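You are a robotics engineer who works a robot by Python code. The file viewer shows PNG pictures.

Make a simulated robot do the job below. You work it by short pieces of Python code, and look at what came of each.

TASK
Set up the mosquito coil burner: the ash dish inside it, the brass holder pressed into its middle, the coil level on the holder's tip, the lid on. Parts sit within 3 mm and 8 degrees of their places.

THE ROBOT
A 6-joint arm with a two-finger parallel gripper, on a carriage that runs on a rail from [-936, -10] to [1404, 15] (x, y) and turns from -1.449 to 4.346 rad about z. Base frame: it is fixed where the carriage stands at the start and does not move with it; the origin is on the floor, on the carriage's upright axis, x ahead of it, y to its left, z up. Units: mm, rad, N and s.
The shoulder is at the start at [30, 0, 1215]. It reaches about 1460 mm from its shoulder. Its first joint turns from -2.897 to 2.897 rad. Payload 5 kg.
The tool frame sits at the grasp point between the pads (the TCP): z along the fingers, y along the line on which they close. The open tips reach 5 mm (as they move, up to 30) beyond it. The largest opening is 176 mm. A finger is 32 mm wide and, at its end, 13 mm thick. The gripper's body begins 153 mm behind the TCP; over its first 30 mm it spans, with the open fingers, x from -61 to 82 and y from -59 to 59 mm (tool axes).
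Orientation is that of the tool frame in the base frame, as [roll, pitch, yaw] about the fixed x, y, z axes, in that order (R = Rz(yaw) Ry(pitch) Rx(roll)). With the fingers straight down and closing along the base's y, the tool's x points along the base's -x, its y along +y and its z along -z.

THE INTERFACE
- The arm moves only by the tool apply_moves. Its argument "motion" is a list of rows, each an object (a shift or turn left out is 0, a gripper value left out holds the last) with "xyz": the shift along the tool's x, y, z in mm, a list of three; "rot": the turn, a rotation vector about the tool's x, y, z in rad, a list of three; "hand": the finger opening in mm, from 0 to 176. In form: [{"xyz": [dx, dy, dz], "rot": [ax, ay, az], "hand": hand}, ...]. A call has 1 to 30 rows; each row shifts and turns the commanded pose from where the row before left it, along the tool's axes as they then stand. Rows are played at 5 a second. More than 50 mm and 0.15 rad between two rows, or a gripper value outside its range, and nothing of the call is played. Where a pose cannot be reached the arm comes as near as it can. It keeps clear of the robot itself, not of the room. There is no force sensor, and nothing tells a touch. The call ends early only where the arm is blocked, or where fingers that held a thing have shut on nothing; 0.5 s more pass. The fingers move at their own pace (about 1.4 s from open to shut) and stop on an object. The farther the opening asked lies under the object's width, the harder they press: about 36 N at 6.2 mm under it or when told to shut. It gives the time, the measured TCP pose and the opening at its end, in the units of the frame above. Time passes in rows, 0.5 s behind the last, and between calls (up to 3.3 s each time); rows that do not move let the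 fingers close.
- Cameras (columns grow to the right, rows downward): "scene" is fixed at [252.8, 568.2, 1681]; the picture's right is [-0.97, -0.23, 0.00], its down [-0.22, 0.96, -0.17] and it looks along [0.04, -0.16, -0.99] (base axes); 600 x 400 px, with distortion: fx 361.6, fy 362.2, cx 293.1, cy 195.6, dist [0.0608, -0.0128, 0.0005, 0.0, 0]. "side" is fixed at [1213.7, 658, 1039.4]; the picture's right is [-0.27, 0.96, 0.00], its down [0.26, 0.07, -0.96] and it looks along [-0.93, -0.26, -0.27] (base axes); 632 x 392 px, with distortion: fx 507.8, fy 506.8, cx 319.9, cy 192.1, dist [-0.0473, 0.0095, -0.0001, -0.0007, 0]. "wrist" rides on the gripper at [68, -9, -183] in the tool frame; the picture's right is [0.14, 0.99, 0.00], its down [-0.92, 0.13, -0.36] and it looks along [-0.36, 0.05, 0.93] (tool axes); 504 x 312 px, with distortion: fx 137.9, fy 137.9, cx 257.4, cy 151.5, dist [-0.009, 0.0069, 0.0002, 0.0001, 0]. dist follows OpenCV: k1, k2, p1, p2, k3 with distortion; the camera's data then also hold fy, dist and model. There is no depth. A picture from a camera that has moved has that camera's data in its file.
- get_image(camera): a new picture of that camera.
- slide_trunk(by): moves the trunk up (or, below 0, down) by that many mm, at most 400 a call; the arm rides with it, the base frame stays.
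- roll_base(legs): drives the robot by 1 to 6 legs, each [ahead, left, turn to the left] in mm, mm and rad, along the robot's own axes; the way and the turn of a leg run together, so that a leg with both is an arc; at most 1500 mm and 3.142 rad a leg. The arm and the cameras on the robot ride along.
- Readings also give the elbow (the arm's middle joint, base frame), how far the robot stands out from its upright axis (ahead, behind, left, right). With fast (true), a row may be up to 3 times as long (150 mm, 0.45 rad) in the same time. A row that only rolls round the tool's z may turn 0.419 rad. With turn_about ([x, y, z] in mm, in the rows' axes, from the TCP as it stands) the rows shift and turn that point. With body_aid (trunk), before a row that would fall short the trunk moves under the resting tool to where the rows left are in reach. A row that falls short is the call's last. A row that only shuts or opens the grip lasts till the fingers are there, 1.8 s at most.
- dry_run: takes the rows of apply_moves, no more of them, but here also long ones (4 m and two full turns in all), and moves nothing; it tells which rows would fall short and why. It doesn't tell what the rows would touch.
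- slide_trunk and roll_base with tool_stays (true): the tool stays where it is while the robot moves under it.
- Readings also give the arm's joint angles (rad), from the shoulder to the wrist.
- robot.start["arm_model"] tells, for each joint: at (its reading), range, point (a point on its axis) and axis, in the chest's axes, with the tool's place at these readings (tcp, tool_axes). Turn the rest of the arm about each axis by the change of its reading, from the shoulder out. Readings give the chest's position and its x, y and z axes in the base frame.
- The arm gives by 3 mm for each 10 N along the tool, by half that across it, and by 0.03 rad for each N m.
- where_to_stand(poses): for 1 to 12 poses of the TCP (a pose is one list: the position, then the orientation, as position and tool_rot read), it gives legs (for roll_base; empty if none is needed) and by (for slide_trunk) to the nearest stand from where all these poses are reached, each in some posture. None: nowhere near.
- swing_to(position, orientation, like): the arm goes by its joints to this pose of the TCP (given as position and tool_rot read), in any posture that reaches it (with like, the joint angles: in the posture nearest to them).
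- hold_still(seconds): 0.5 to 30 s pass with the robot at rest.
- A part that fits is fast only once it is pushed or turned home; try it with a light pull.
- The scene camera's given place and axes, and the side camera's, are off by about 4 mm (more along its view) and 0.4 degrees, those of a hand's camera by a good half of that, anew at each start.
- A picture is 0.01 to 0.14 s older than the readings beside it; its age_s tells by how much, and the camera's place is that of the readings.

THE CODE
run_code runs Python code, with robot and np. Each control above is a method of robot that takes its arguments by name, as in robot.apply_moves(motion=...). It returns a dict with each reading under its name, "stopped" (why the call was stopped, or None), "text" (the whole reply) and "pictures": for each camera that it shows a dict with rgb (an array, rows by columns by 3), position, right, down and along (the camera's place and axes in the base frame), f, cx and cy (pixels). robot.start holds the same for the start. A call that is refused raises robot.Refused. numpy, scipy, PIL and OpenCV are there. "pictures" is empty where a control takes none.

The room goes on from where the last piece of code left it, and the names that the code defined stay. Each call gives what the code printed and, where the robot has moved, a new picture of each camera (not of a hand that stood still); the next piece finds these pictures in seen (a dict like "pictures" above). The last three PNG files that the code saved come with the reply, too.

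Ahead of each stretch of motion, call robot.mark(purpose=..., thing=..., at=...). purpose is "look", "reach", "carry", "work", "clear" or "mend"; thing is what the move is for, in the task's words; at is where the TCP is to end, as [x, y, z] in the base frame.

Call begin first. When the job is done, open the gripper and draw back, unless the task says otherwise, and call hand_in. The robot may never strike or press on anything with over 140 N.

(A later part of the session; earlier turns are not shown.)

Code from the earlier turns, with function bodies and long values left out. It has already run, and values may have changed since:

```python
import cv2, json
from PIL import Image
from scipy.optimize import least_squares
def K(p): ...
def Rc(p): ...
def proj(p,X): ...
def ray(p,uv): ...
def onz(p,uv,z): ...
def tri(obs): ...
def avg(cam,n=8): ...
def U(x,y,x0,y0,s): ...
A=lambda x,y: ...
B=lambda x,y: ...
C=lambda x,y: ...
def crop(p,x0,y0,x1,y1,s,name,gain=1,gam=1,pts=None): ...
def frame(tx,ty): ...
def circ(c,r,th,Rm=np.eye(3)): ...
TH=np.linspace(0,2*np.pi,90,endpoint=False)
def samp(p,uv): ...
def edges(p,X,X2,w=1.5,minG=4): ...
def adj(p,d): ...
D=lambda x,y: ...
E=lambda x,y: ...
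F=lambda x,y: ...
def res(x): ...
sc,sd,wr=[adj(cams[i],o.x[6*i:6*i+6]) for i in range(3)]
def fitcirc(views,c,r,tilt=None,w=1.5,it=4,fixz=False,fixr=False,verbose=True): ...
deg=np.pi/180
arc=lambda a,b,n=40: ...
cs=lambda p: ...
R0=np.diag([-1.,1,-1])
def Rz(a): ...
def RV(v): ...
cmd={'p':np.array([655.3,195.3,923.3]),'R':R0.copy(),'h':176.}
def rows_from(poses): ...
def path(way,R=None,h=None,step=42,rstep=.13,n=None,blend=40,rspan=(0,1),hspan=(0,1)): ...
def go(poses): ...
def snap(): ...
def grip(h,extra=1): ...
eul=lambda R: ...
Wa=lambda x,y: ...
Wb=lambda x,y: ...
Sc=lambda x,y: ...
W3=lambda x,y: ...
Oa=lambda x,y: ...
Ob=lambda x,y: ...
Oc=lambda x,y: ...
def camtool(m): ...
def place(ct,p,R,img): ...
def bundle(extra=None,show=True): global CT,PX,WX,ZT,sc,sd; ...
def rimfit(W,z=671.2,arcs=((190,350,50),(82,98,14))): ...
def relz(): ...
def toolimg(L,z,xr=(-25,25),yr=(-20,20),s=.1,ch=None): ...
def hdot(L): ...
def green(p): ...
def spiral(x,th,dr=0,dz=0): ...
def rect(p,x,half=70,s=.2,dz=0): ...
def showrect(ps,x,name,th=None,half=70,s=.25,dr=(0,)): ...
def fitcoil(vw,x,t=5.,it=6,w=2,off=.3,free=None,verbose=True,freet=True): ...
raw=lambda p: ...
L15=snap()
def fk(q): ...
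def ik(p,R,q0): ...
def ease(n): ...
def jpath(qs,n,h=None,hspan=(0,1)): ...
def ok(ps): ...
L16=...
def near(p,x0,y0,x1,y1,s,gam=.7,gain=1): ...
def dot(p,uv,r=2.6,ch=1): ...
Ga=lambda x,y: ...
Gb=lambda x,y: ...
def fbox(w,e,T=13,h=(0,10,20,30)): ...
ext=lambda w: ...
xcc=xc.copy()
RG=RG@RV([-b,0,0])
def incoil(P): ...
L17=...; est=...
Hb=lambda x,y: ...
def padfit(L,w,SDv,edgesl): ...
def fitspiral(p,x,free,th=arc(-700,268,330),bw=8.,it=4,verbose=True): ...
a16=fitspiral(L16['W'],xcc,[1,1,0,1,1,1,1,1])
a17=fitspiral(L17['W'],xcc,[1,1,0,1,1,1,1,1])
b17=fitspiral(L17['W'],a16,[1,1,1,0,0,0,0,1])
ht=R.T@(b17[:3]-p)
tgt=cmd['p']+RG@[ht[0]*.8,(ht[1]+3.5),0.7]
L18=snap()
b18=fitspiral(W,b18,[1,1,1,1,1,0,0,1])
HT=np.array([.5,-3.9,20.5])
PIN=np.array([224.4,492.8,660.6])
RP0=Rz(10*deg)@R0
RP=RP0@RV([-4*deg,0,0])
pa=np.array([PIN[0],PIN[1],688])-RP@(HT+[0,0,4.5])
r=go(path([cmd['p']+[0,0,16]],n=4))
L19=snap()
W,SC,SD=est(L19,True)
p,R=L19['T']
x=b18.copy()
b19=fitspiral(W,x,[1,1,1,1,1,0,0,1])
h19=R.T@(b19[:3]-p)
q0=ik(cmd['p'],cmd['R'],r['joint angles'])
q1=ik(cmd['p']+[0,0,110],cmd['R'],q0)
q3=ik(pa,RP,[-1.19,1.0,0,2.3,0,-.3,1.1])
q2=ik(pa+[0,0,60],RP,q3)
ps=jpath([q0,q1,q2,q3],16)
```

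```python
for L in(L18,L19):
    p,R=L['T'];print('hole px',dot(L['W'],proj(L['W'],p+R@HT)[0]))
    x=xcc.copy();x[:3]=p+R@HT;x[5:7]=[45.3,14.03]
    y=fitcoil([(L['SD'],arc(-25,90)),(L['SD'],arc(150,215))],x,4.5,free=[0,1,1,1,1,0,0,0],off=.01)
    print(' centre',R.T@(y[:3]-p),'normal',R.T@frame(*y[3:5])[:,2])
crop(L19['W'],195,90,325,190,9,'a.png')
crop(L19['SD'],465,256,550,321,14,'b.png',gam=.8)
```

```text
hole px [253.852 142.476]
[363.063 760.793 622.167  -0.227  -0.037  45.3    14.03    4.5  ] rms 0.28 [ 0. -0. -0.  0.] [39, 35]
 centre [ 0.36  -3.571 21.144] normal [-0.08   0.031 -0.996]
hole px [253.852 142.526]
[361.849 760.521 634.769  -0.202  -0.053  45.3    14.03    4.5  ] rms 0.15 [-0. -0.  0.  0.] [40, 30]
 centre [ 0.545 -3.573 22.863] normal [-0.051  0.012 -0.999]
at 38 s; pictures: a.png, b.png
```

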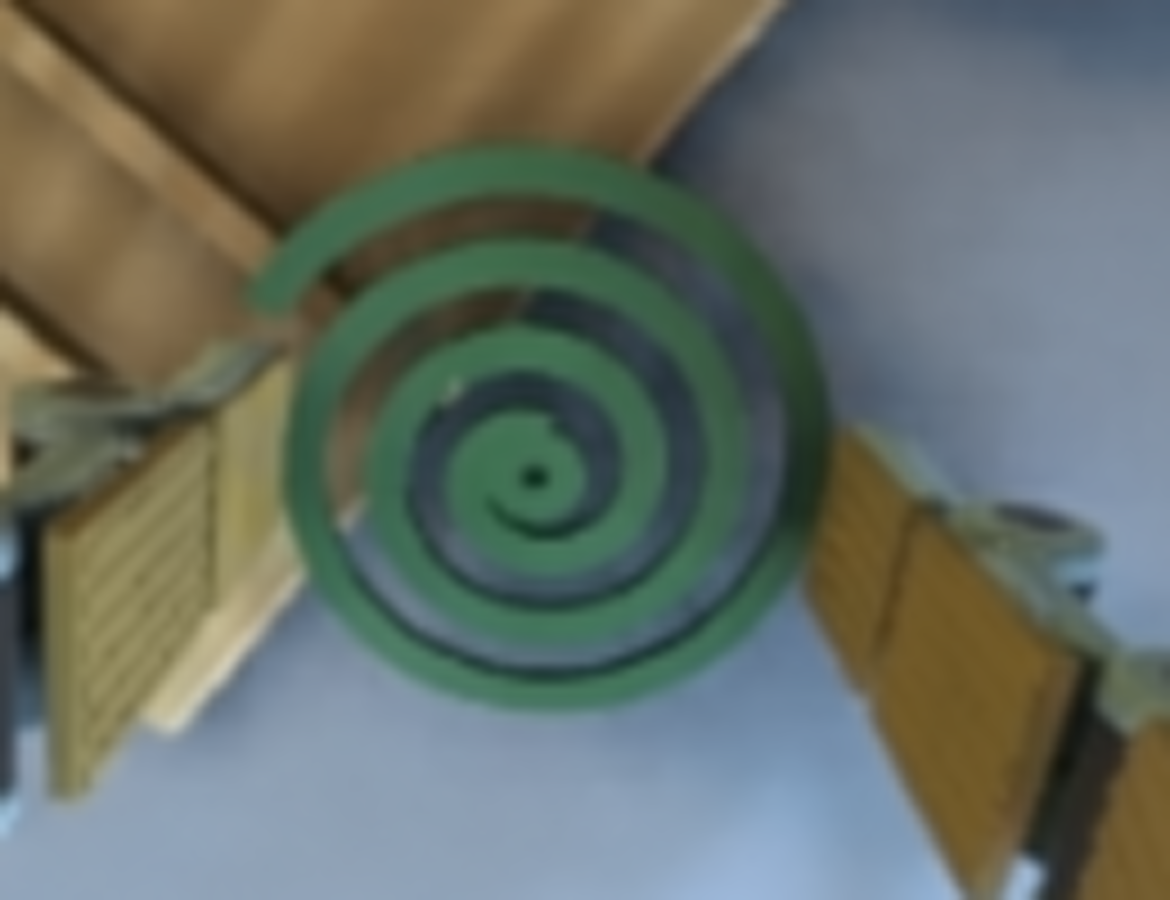

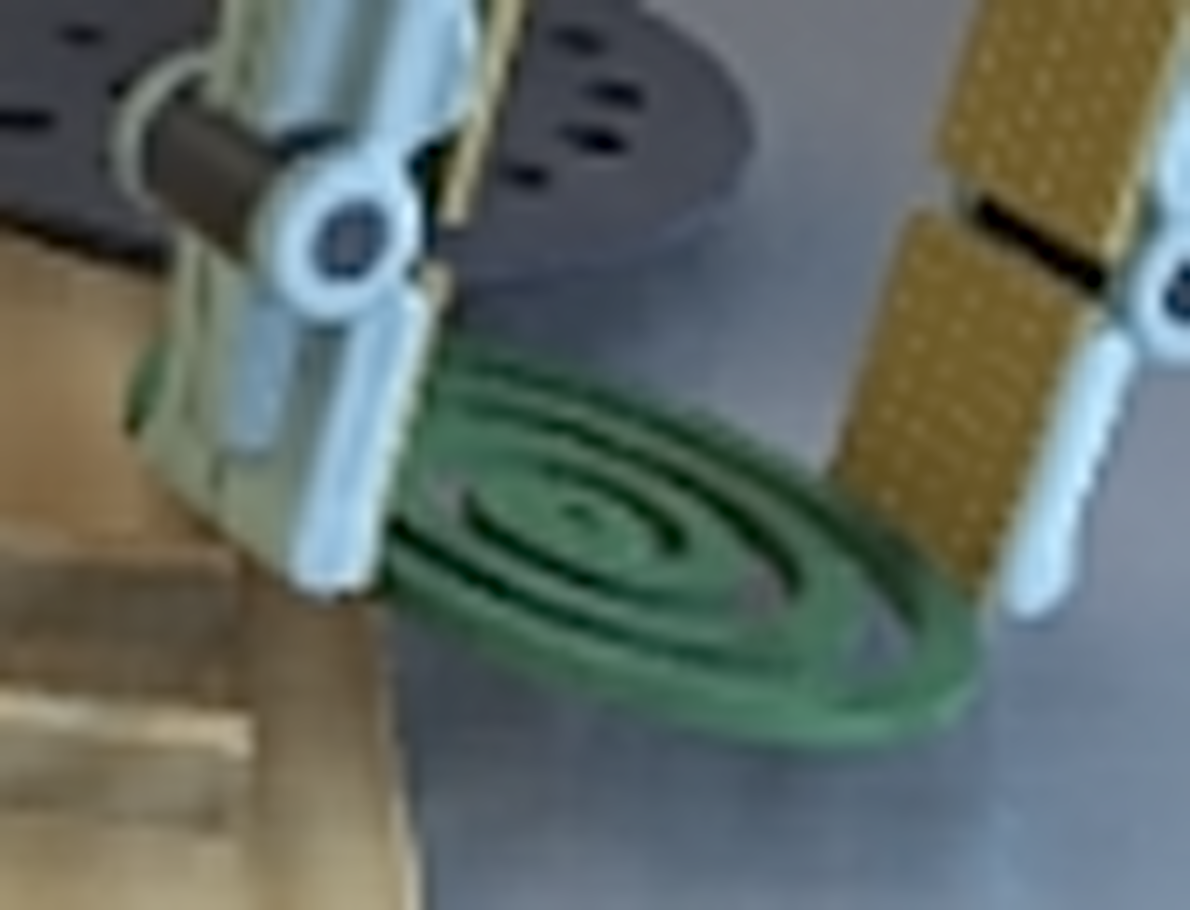

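```python
ps=jpath([q0,q1,q2,q3],14)
if ok(ps):
    go(ps)
    L20=snap();W,SC,SD=est(L20,True);p,R=L20['T']
    print('hole px',dot(W,proj(W,p+R@HT)[0]))
    crop(W,195,85,325,190,9,'a.png',gam=.8,pts=[proj(W,circ([224.3,492.8,671.2],68,TH)),proj(W,PIN)])
    crop(SD,325,195,415,270,13,'b.png',gam=.7,pts=[proj(SD,p+fbox(93.3,ext(93.3),h=(0,))@R.T),proj(SD,PIN),proj(SD,p+R@HT)])
```

```text
every row is in reach 30.5 0.046
t 41.6 stopped None pos [223.7, 494.5, 712.0] err [-0.82  -0.501 -1.211] roterr [-0.001  0.001  0.003] w 93.3 chest z 1215.1
pm-cmd [-0.82  -0.501 -1.211] cam-cmd [-1.387 -0.573 -1.153] fk-cmd [-0.866 -1.47  -2.164] rot [-0.001  0.     0.002]
hole px [253.607 143.252]
at 42 s; pictures: scene, wrist, side, a.png, b.png
```

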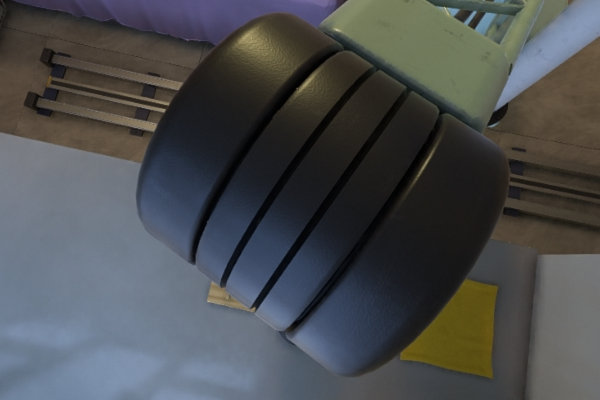

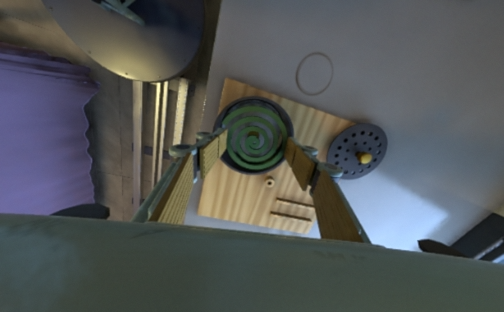

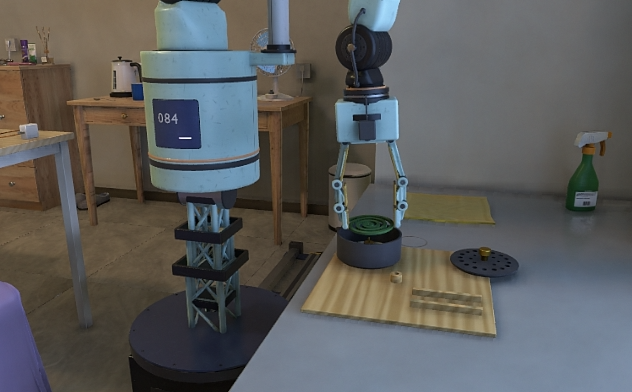

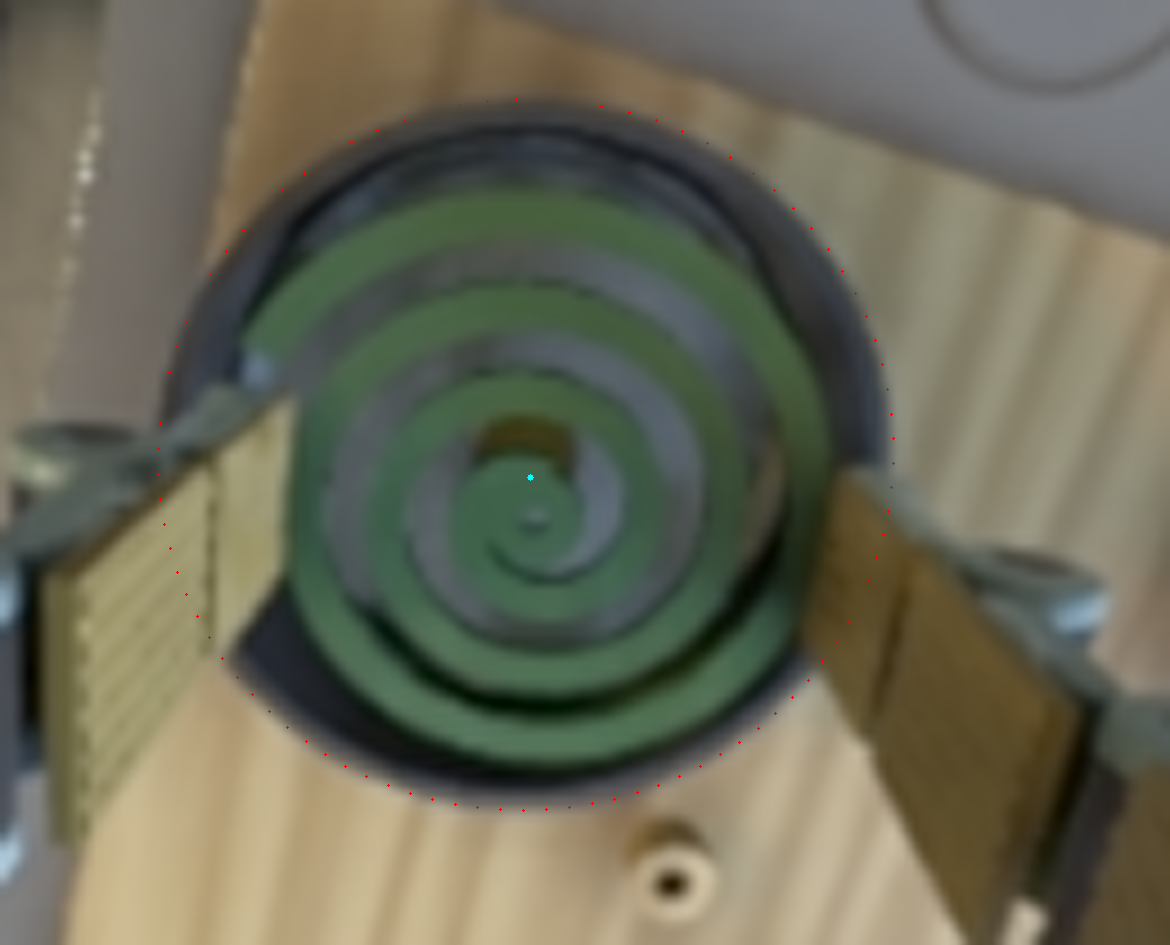

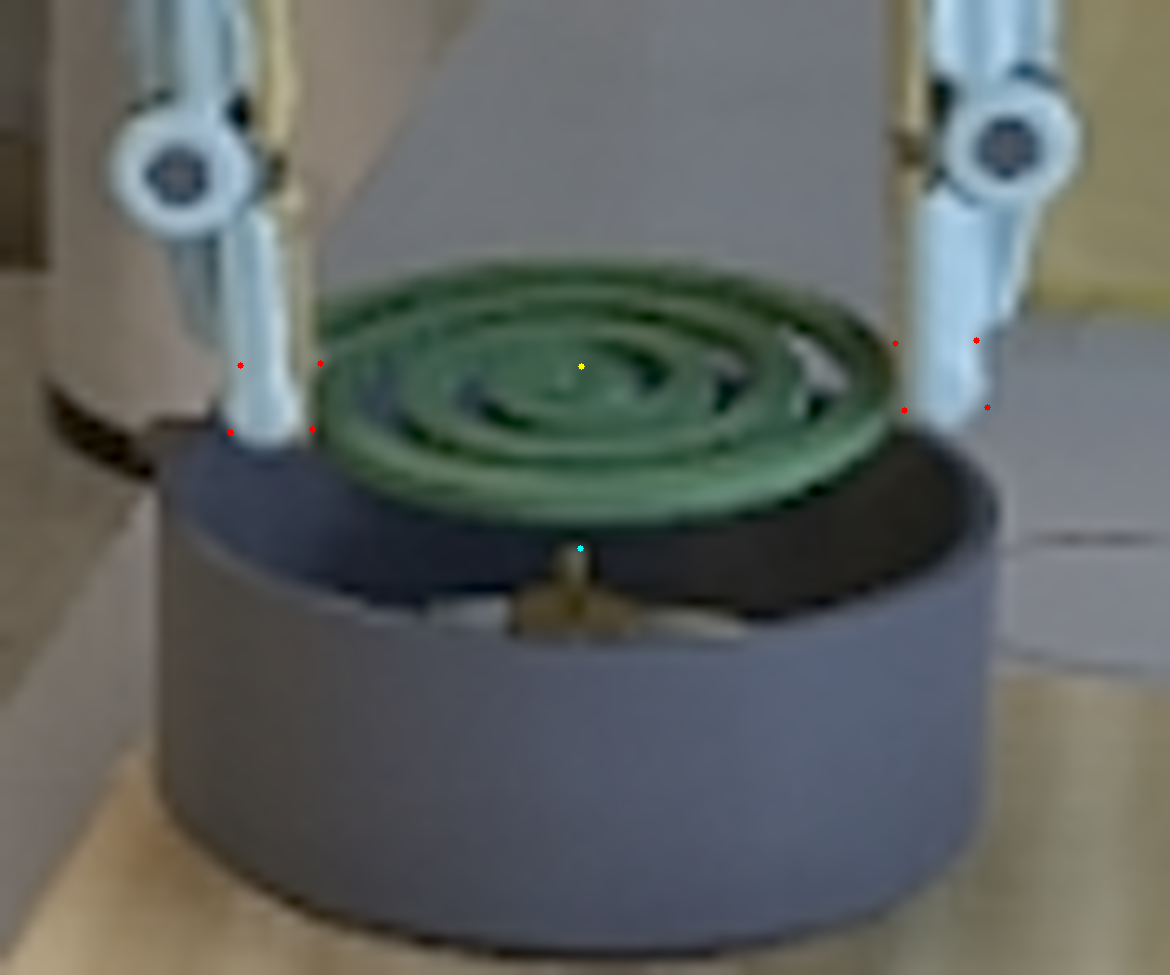

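```python
def tcam(L):
    q=dict(CT);q['rgbf']=L['wr']['rgbf'];q['rgb']=L['wr']['rgb'];return q
# profiles through the eye in tool frame
for L in(L18,L19,L20):
    q=tcam(L);s=np.arange(-62,62,.1)
    for nm,P in(('x',np.c_[s,0*s-3.9,0*s+21.5]),('y',np.c_[0*s,s,0*s+21.5])):
        v=np.mean([samp(q,proj(q,P+(np.array([0,d,0]) if nm=='x' else np.array([d,0,0])))) for d in(-2,-1,0,1,2)],0);g=(v[:,1]-(v[:,0]+v[:,2])/2)
        dg=g[15:]-g[:-15];ss=(s[15:]+s[:-15])/2
        from scipy.signal import find_peaks
        print(nm,'up',ss[find_peaks(dg,height=3,distance=40)[0]].round(1),'dn',ss[find_peaks(-dg,height=3,distance=40)[0]].round(1))
W,SD=L20['W'],L20['SD'];p,R=L20['T']
xr=fitcirc([(W,arc(125,255,60)),(W,arc(-45,55,50))],[224.3,492.8,671.2],67.95,fixr=True)
xs_=fitcirc([(dict(SD,rgbf=L19['sd']['rgbf']),arc(100,275,80))],[224.3,492.8,671.2],67.95,fixr=True,fixz=True)
x=np.r_[p+R@[.3,-3.8,21.5],.07,.05,45.3,14.03]
dphi=-22*deg
x[5]-=14.03*dphi/(2*np.pi)
y=fitcoil([(SD,arc(-65,85)),(SD,arc(125,235))],x,4.5,free=[0,1,1,1,1,0,0,0],off=.01)
print(' centre',R.T@(y[:3]-p),'normal',R.T@frame(*y[3:5])[:,2])
b20=fitspiral(W,x,[1,1,1,1,1,0,0,1],th=arc(-720,245,330));print('hole in tool',R.T@(b20[:3]-p),R.T@frame(*b20[3:5])[:,2])
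# side picture mapped on the tool's y-z plane
ys=np.arange(-85,85,.14);zs=np.arange(-35,70,.14);Y,Z=np.meshgrid(ys,zs)
im=samp(SD,proj(SD,p+np.c_[0*Y.ravel(),Y.ravel(),Z.ravel()]@R.T).reshape(Y.shape+(2,)))
im=(np.clip(im/255,0,1)**.6*255).astype(np.uint8).copy()
for sy in(-1,1):
    for t in(0,13,16,19,22):
        for h in range(0,50,10):cv2.circle(im,(int((sy*(46.65+t)+85)/.14),int((ext(93.3)-h+35)/.14)),2,(255,0,0),-1)
Image.fromarray(im).save('a.png')
crop(SD,340,205,405,250,18,'b.png',gam=.7,pts=[proj(SD,spiral(y,arc(-800,253,300))),proj(SD,y[:3])])
```

```text
x up [-44.9 -31.3 -17.9  -7.1   2.4  17.5  31.5  45.9] dn [-37.6 -24.  -11.4  -2.2  11.5  25.9  39.8  53.8]
y up [-46.4 -33.2 -19.   -1.6  10.1  24.1  38.3] dn [-39.4 -25.   -6.5   4.7  18.3  32.5]
x up [-45.1 -31.5 -17.7  -6.9   2.5  17.7  31.9  46.4] dn [-37.8 -24.  -11.4  -2.   11.3  25.7  39.8  53.9]
y up [-46.2 -32.8 -18.7  -1.6  10.2  24.3  38.5] dn [-39.7 -25.3  -6.4   4.5  18.   32.1]
x up [-46.2 -31.7 -17.6  -6.8   2.7  18.1  32.4  46.6] dn [-37.2 -24.  -11.4  -1.9  10.9  25.3  39.6  54. ]
y up [-32.7 -18.4  -1.5  10.6  24.6] dn [-39.6 -25.5  -6.3   4.2  17.8  32.2]
[224.418 492.445 670.777  67.95    0.      0.   ] rms 0.11 [60, 49]
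[226.753 491.673 671.2    67.95    0.      0.   ] rms 0.14 [78]
[223.519 492.416 689.387   0.038   0.062  46.157  14.03    4.5  ] rms 0.12 [ 0. -0. -0.  0.] [40, 40]
 centre [ 0.25  -3.59  22.449] normal [-0.054  0.021 -0.998]
[223.399 492.088 690.53    0.041   0.042  46.157  14.03    7.461] rms 0.28 660
hole in tool [ 0.427 -3.811 21.287] [-0.034  0.021 -0.999]
at 42 s; pictures: a.png, b.png
```

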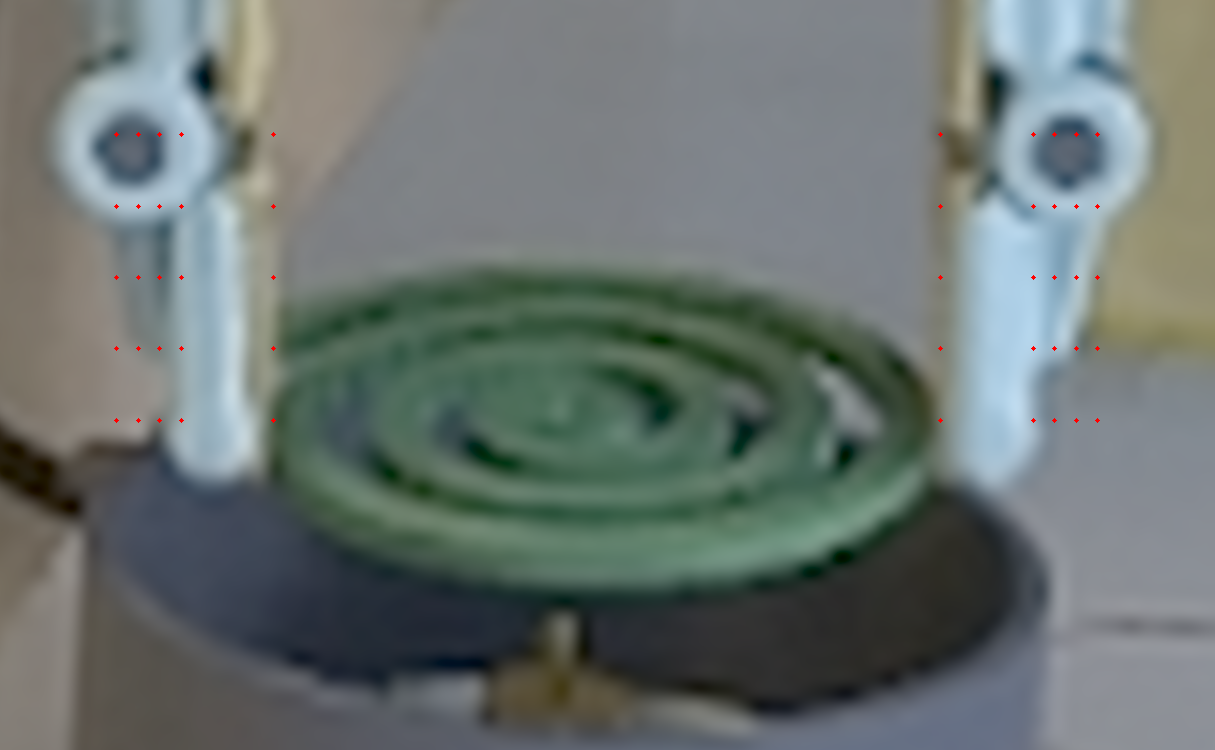

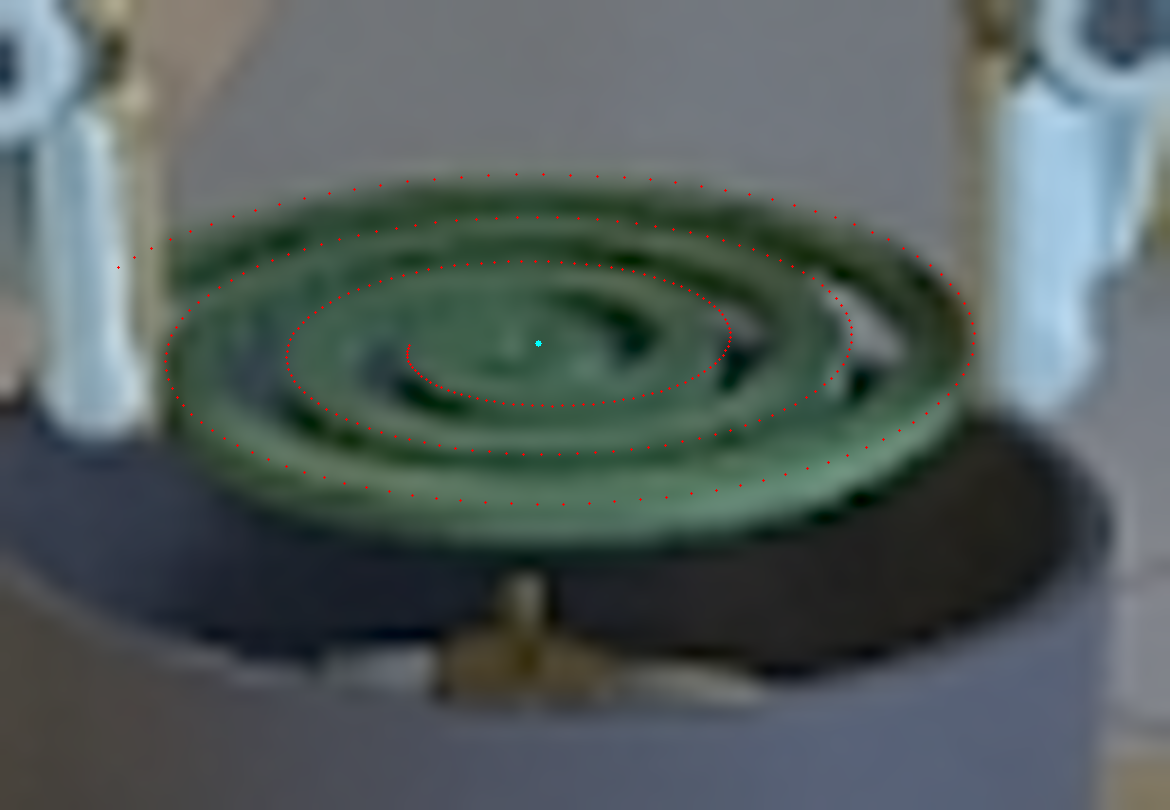

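```python
W15=L15['W'];a=fitcirc([(W15,arc(120,400,120))],[224.3,492.7,671.2],67.95,fixr=True,w=1)
def yel(p):
    q=dict(p);im=p['rgbf'];q['rgbf']=np.stack([((im[...,0]+im[...,1])/2-im[...,2])*2]*3,-1);return q
b=fitcirc([(yel(W15),TH)],[a[0],a[1],a[2]-22.5],11,fixz=True);print('collar-rim',b[:2]-a[:2])
print('pin dot-rim',onz(W15,dot(W15,proj(W15,[a[0],a[1],a[2]-14])[0]),a[2]-15)[0,:2]-a[:2])
q=tcam(L18);HT=onz(q,[253.85,142.47],21.8)[0];NT=np.array([-.05,.018,-1]);NT/=np.linalg.norm(NT);HB=HT-4.5*NT;print(HT,HB)
def coilstate(L,arcs=((125,255,60),(-45,55,50))):
    W=L['W'];p,R=L['T']
    xr=fitcirc([(W,arc(*a)) for a in arcs],[224.3,492.8,671.2],67.95,fixr=True)
    pin=xr[:3]+[0,0,-10.6];d=p+R@HB-pin
    print('eye bottom - tip (base)',d,'(x_t,y_t)',(RP0.T@d)[:2])
    L['xr']=xr;return d
d=coilstate(L20)
RP1=RP@RV([0,-.03,0])
print('coil normal now',RP@NT,'next',RP1@NT)
hb=cmd['p']+cmd['R']@HB
tgt=hb-d+[0,0,3.2]-RP1@HB;print(tgt)
ps=path([tgt],R=RP1,n=5,rspan=(0,.7))
if np.hypot(*(RP1@NT)[:2])<np.hypot(*(RP@NT)[:2]) and ok(ps):
    go(ps);L21=snap();W,SC,SD=est(L21,True);d=coilstate(L21);p,R=L21['T']
    crop(W,195,85,325,200,9,'a.png',gam=.8,pts=[proj(W,circ(L21['xr'][:3],68,TH)),proj(W,L21['xr'][:3]-[0,0,10.6])])
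    crop(SD,325,200,415,270,13,'b.png',gam=.7)
```

```text
[225.421 493.337 672.094  67.95    0.      0.   ] rms 0.15 [120]
[225.629 493.316 649.594  10.637   0.      0.   ] rms 0.06 [90]
collar-rim [ 0.209 -0.02 ]
pin dot-rim [ 0.414 -0.129]
[-0.118 -4.081 21.8  ] [ 0.107 -4.162 26.294]
[224.418 492.445 670.777  67.95    0.      0.   ] rms 0.11 [60, 49]
eye bottom - tip (base) [-0.705 -0.306 25.334] (x_t,y_t) [ 0.747 -0.179]
coil normal now [ 0.058 -0.042  0.997] next [ 0.029 -0.048  0.998]
[224.448 495.17  691.069]
every row is in reach 5.6 0.011
t 42.9 stopped None pos [223.6, 495.0, 689.8] err [-0.848 -0.17  -1.269] roterr [0.008 0.005 0.001] w 93.3 chest z 1215.1
pm-cmd [-0.848 -0.17  -1.269] cam-cmd [-1.388 -0.36   1.261] fk-cmd [-1.586 -2.207 -1.064] rot [0.007 0.005 0.001]
[224.608 492.195 671.038  67.95    0.      0.   ] rms 0.23 [60, 38]
eye bottom - tip (base) [-0.333  0.741  4.095] (x_t,y_t) [0.2   0.787]
at 43 s; pictures: scene, wrist, side, a.png, b.png
```

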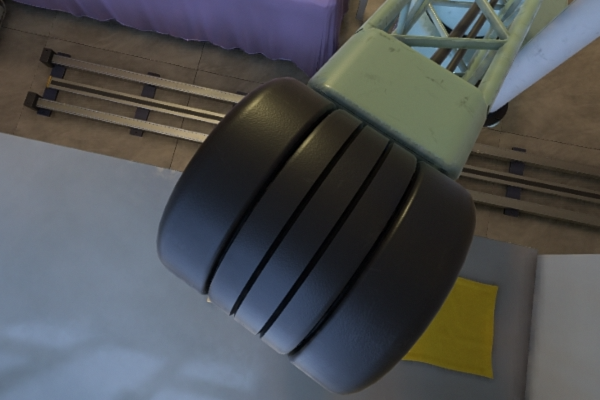

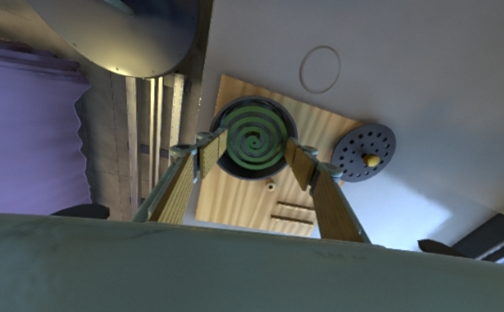

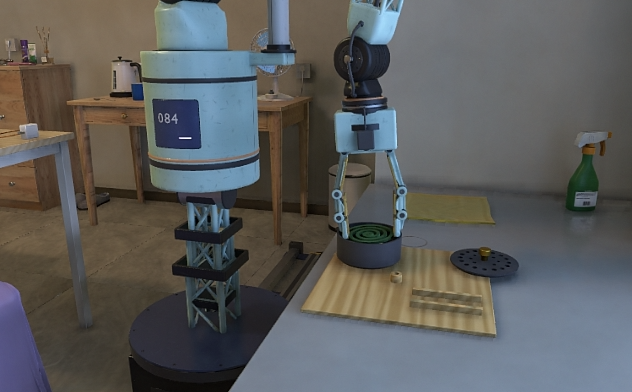

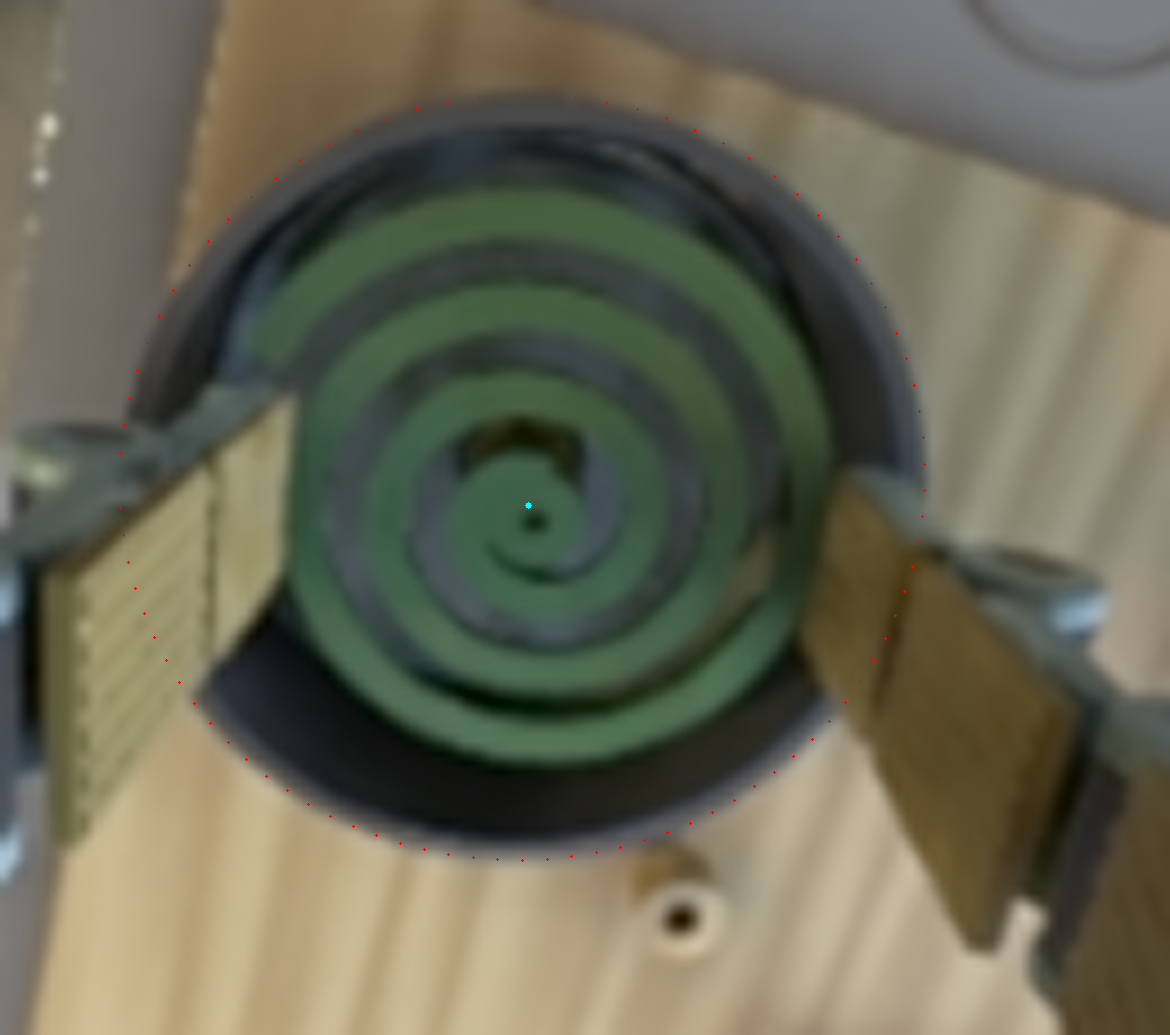

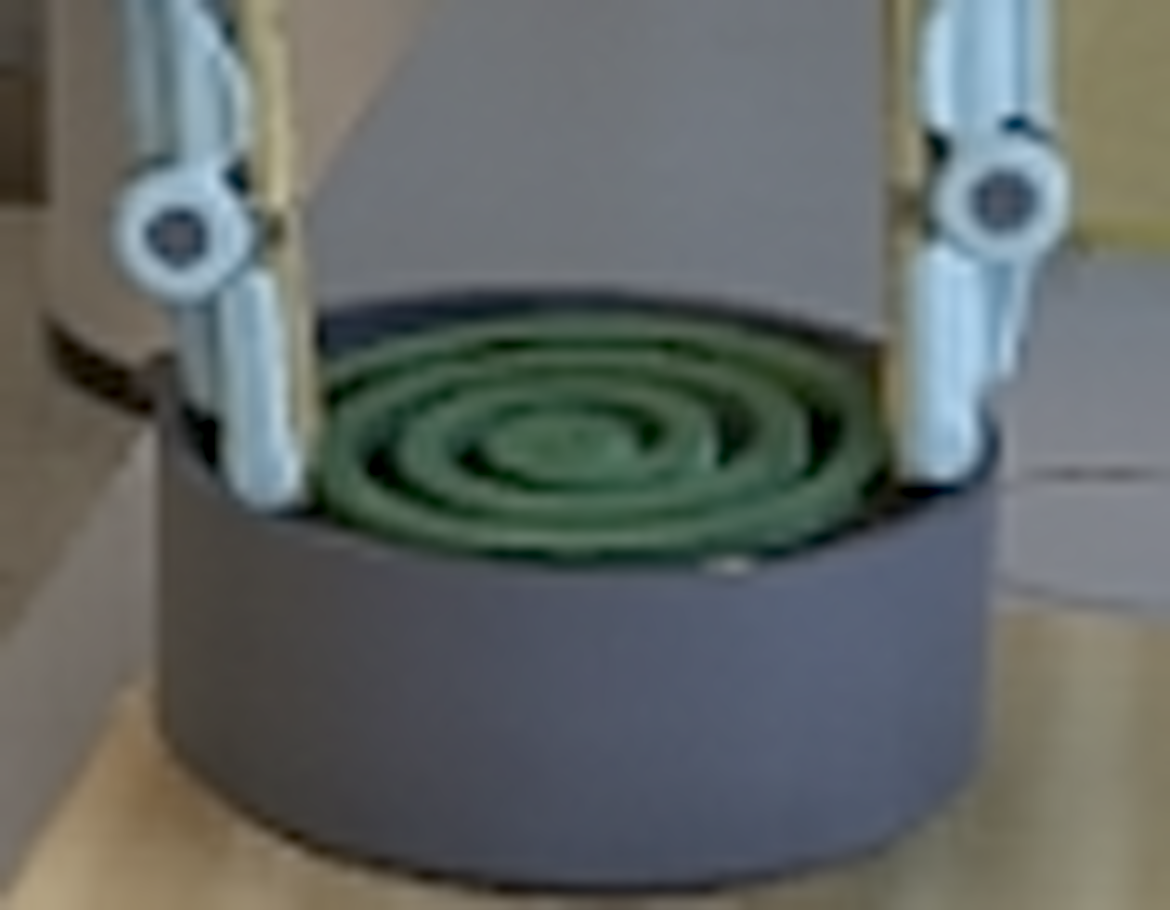

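```python
def coilstate(L,arcs=((125,255,60),(-35,45,50))):
    W=L['W'];p,R=L['T']
    xr=fitcirc([(W,arc(*a)) for a in arcs],[224.3,492.8,671.2],67.95,fixr=True,w=1.6,it=7)
    pin=xr[:3]+[.2,0,-10.6];d=p+R@HB-pin
    print('eye bottom - tip (base)',d,'(x_t,y_t)',(RP0.T@d)[:2])
    F=p+fbox(93.3,ext(93.3),h=(0,))[[1,5,3,7]]@R.T-xr[:3];print('finger corners r',np.hypot(F[:,0],F[:,1]),'z',F[:,2])
    print('hole px',dot(W,[253.85,142.5]))
    L['xr']=xr;return d
d=coilstate(L21)
tgt=cmd['p']+RP0@[-.1,-1.4,1.0]
go(path([tgt],n=2));L22=snap();W,SC,SD=est(L22,True);d=coilstate(L22)
crop(W,195,85,325,200,9,'a.png',gam=.8,pts=[proj(W,circ(L22['xr'][:3],68,TH)),proj(W,L22['xr'][:3]-[0,0,10.6])])
crop(SD,325,200,415,270,13,'b.png',gam=.7)
```

```text
[224.6   492.185 671.044  67.95    0.      0.   ] rms 0.23 [60, 36]
eye bottom - tip (base) [-0.525  0.751  4.09 ] (x_t,y_t) [0.386 0.83 ]
finger corners r [66.253 66.118 57.014 56.995] z [ 0.47   1.313 -8.811 -7.968]
hole px [253.827 142.508]
t 43.4 stopped None pos [223.6, 495.0, 689.6] err [-1.189  1.191 -0.469] roterr [ 0.008  0.005 -0.001] w 93.3 chest z 1215.1
pm-cmd [-1.189  1.191 -0.469] cam-cmd [-1.746  0.847  1.981] fk-cmd [-2.692 -0.539 -0.067] rot [ 0.007  0.005 -0.   ]
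[224.631 492.14  671.053  67.95    0.      0.   ] rms 0.24 [60, 35]
eye bottom - tip (base) [-0.56   0.721  3.841] (x_t,y_t) [0.427 0.807]
finger corners r [66.24  66.084 57.048 57.006] z [ 0.222  1.073 -9.067 -8.217]
hole px [253.828 142.472]
at 43 s; pictures: scene, wrist, side, a.png, b.png
```

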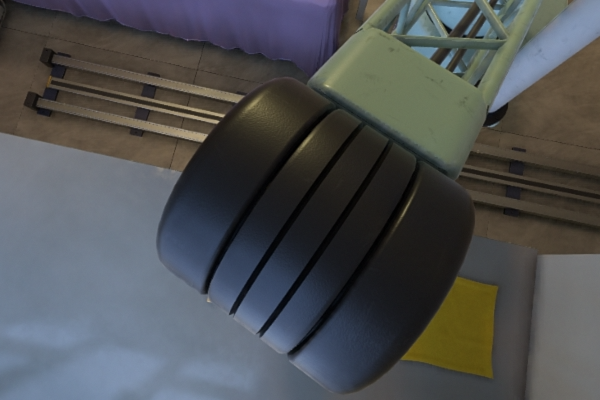

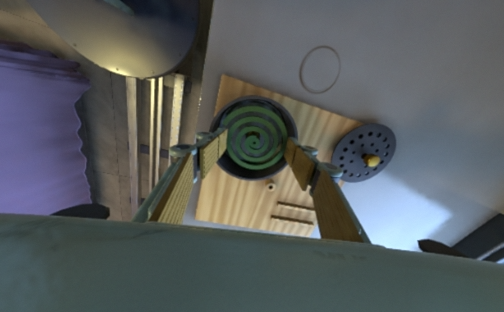

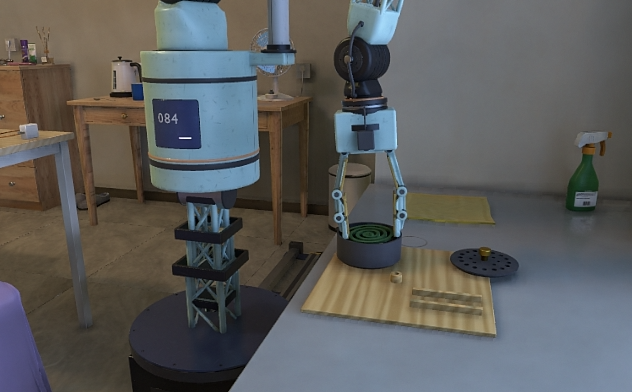

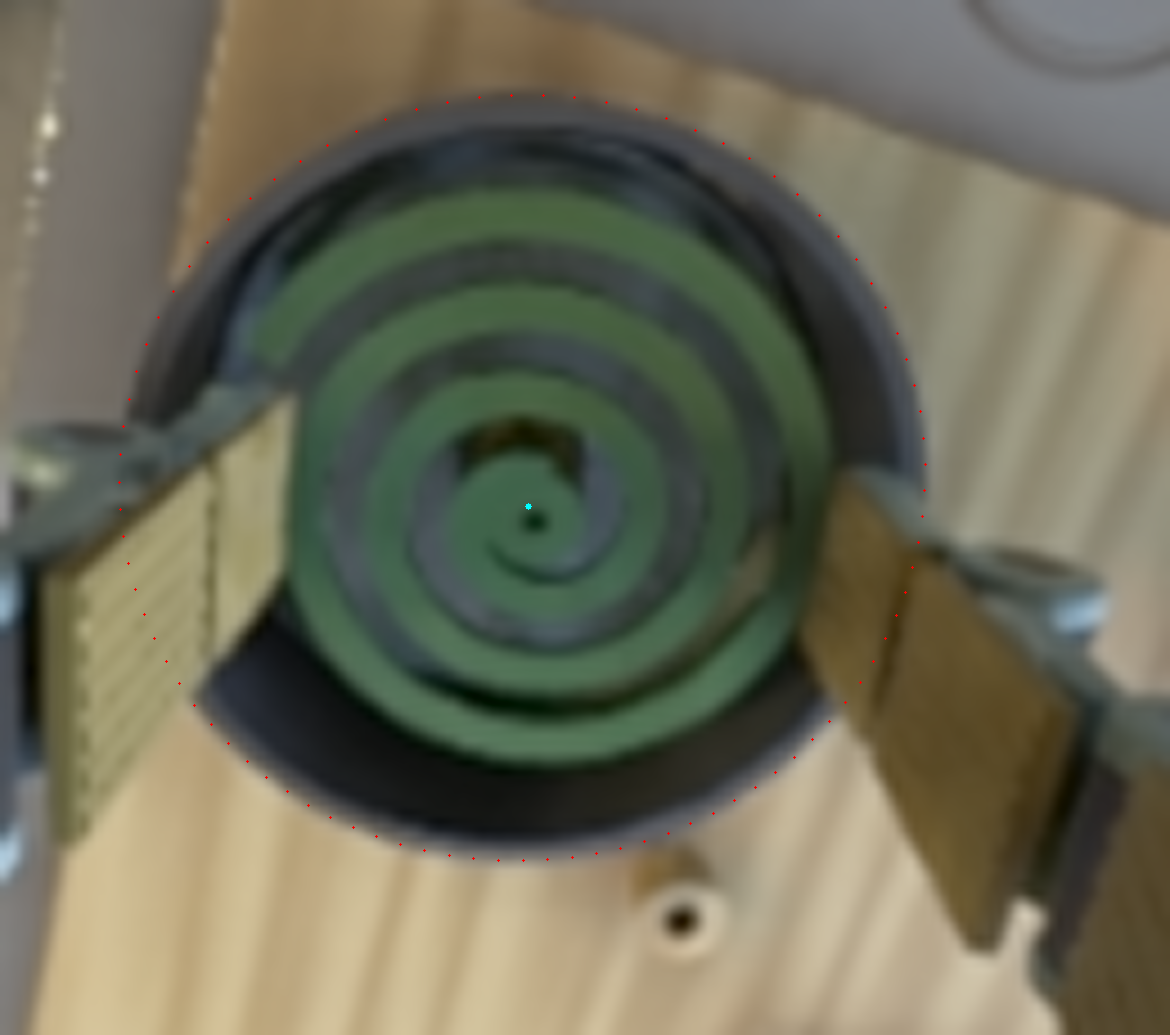

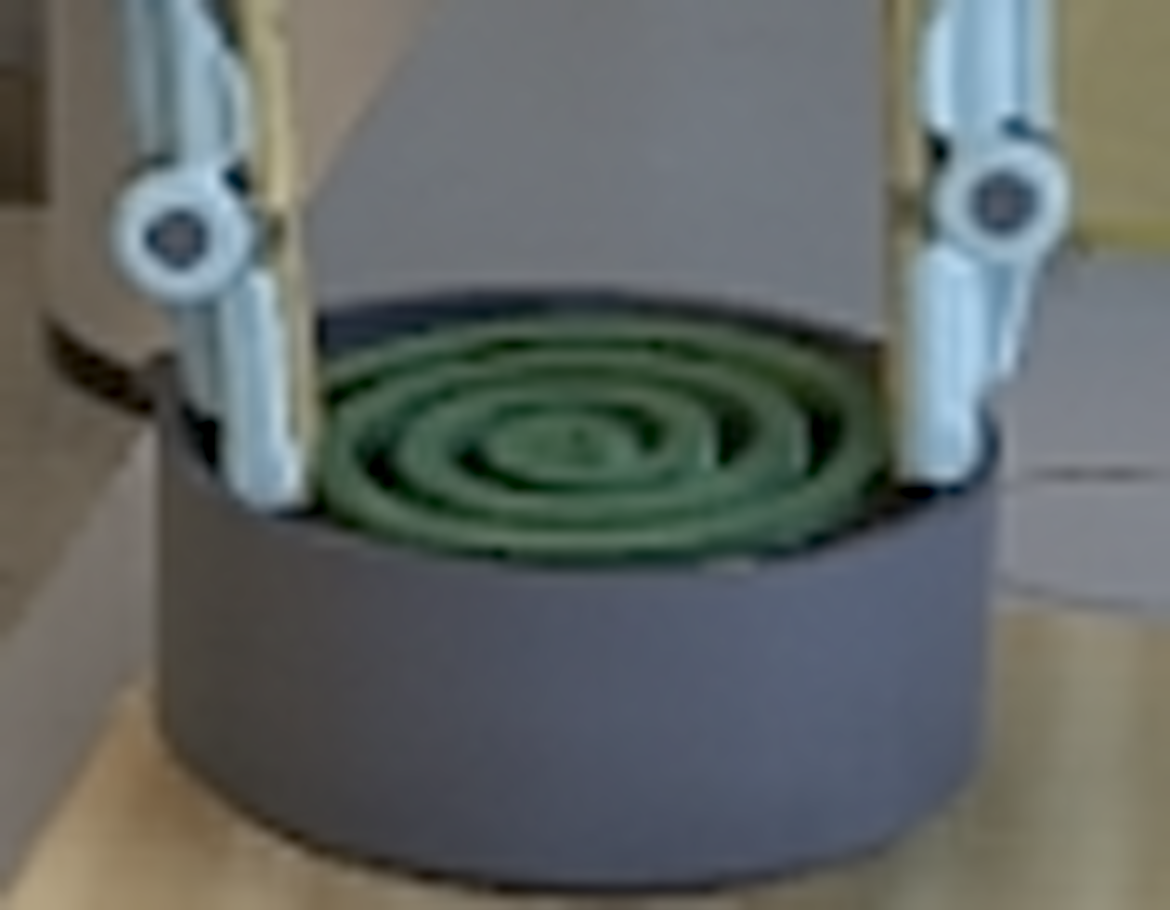

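```python
tgt=cmd['p']+RP0@[-.3,-1.2,0]
go(path([tgt],n=2));L23=snap();W,SC,SD=est(L23,True);d=coilstate(L23)
crop(W,195,85,325,200,9,'a.png',gam=.8,pts=[proj(W,circ(L23['xr'][:3],68,TH)),proj(W,L23['xr'][:3]-[0,0,10.6])])
crop(SD,325,200,415,270,13,'b.png',gam=.7)
```

```text
t 44.1 stopped None pos [224.7, 492.9, 689.1] err [-0.593  0.221 -0.969] roterr [0.003 0.003 0.   ] w 93.3 chest z 1215.0
pm-cmd [-0.593  0.221 -0.969] cam-cmd [-2.206  1.234 -0.46 ] fk-cmd [-1.256  0.998 -0.729] rot [ 0.005  0.002 -0.001]
[224.925 491.96  671.14   67.95    0.      0.   ] rms 0.23 [60, 41]
eye bottom - tip (base) [-0.219 -0.597  2.291] (x_t,y_t) [ 0.319 -0.55 ]
finger corners r [64.923 64.815 58.327 58.346] z [ -1.564  -0.653 -10.466  -9.556]
hole px [253.813 142.461]
at 44 s; pictures: scene, wrist, side, a.png, b.png
```

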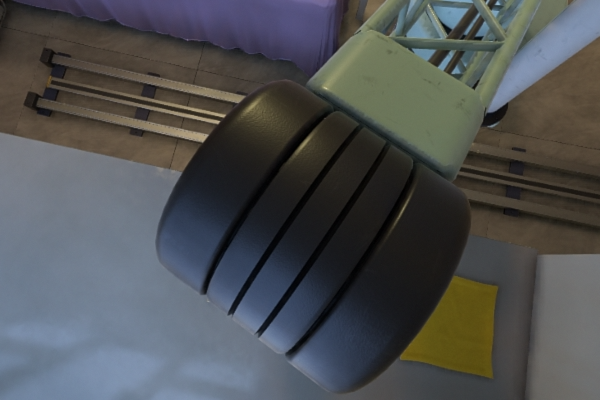

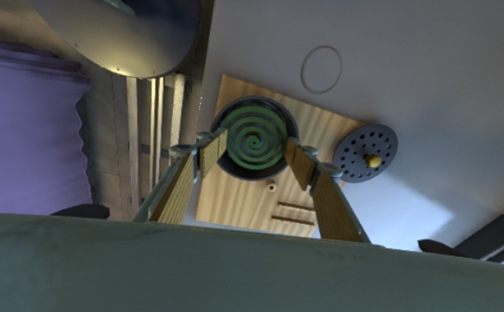

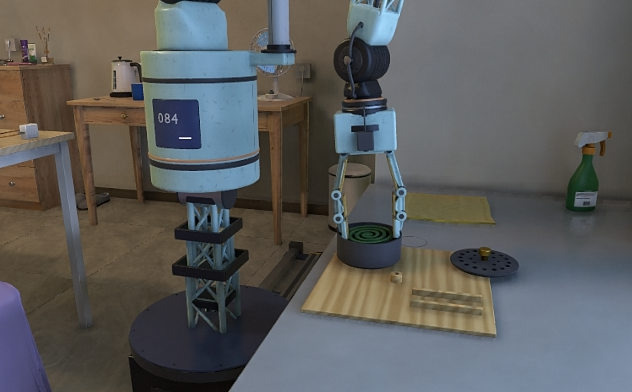

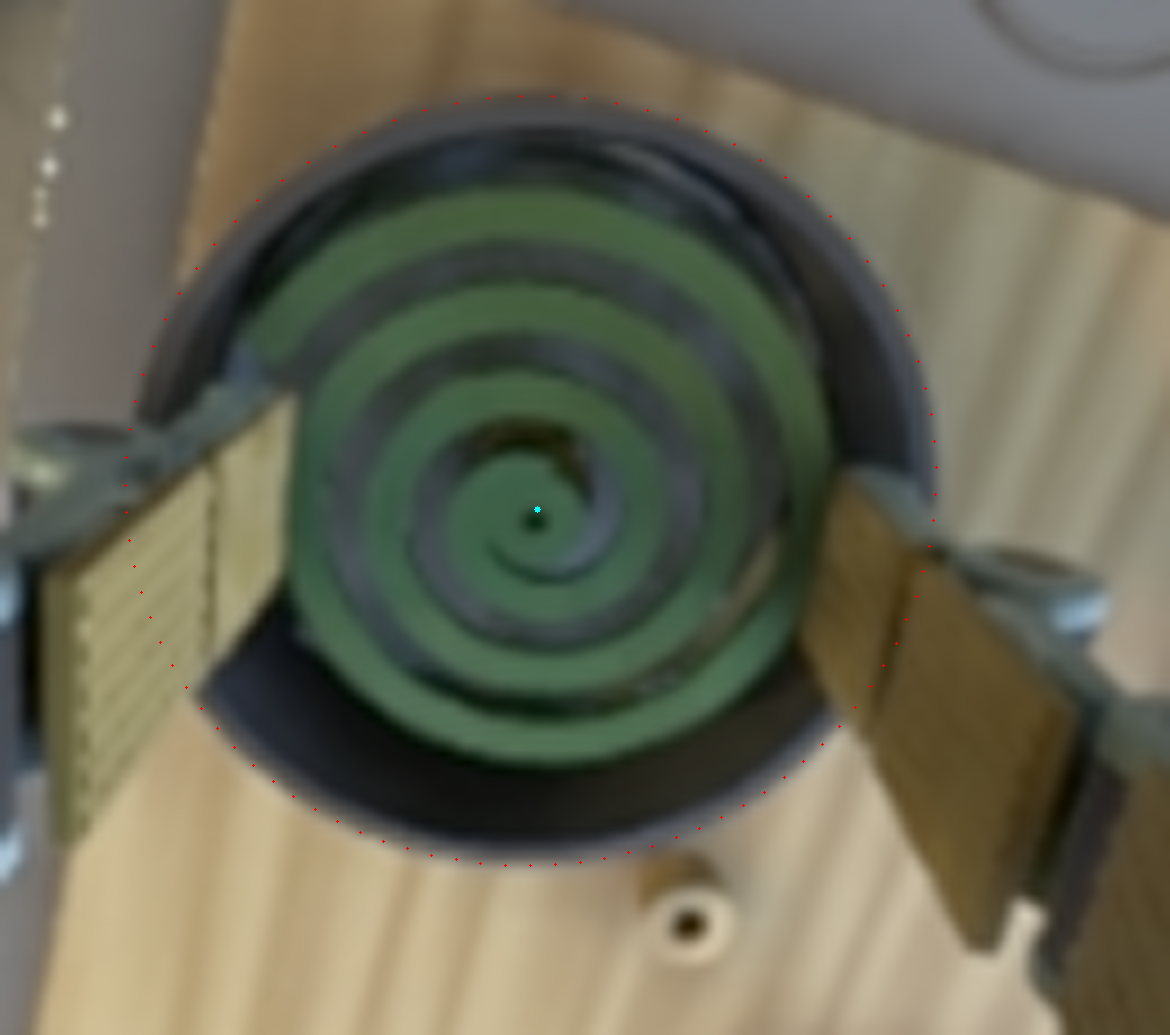

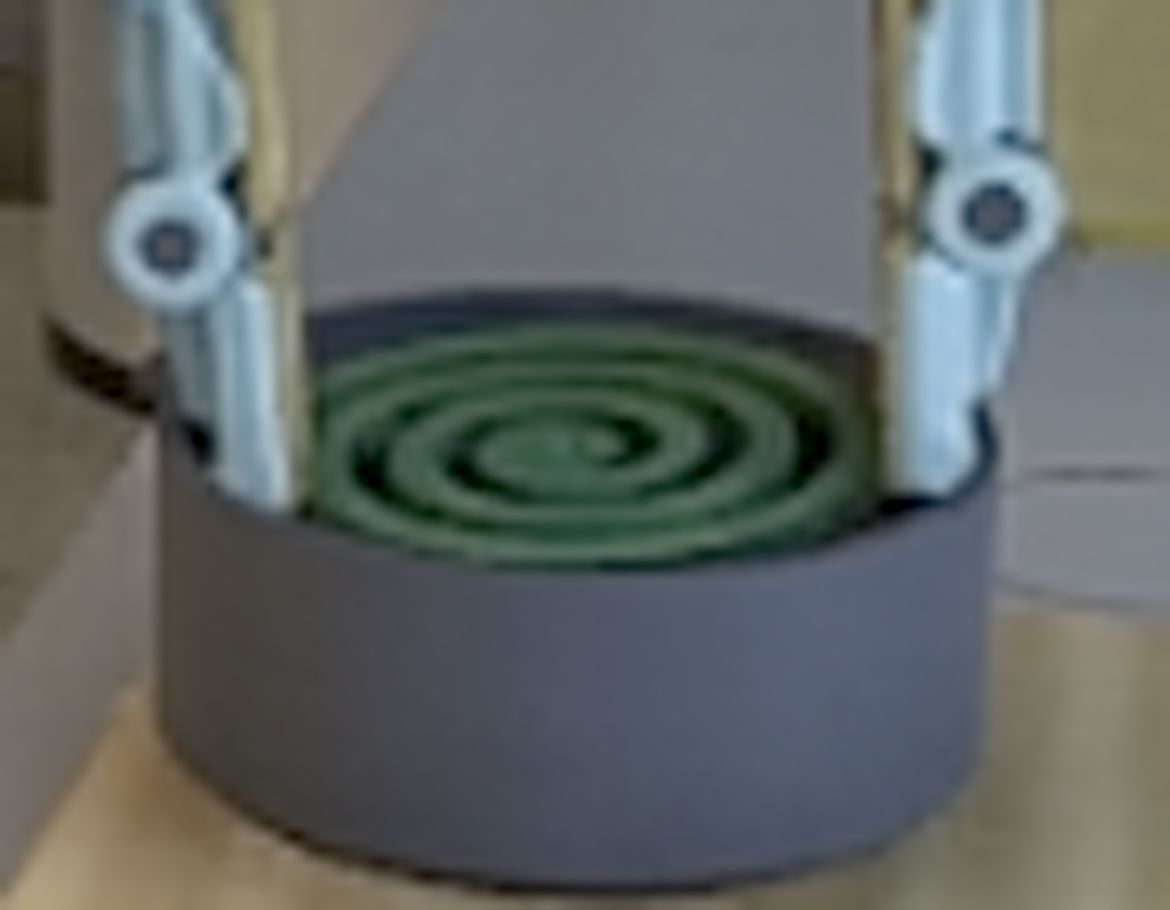

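```python
tgt=cmd['p']+RP0@[-.1,0.1,3.0]
go(path([tgt],n=2));L24=snap();W,SC,SD=est(L24,True);d=coilstate(L24)
crop(W,195,85,325,200,9,'a.png',gam=.8,pts=[proj(W,circ(L24['xr'][:3],68,TH))])
crop(SD,325,200,415,270,13,'b.png',gam=.7)
```

```text
t 44.8 stopped None pos [224.0, 492.6, 686.5] err [-1.374 -0.195 -0.569] roterr [-0.001  0.004 -0.001] w 93.3 chest z 1215.1
pm-cmd [-1.374 -0.195 -0.569] cam-cmd [-1.694  0.203 -1.021] fk-cmd [-2.47  -0.7   -1.064] rot [ 0.     0.002 -0.001]
[224.67  491.989 670.652  67.95    0.      0.   ] rms 0.25 [60, 45]
eye bottom - tip (base) [-0.024 -1.349 -0.293] (x_t,y_t) [ 0.257 -1.324]
finger corners r [64.183 64.113 59.063 59.112] z [ -4.398  -3.516 -12.804 -11.922]
hole px [253.862 142.465]
at 45 s; pictures: scene, wrist, side, a.png, b.png
```

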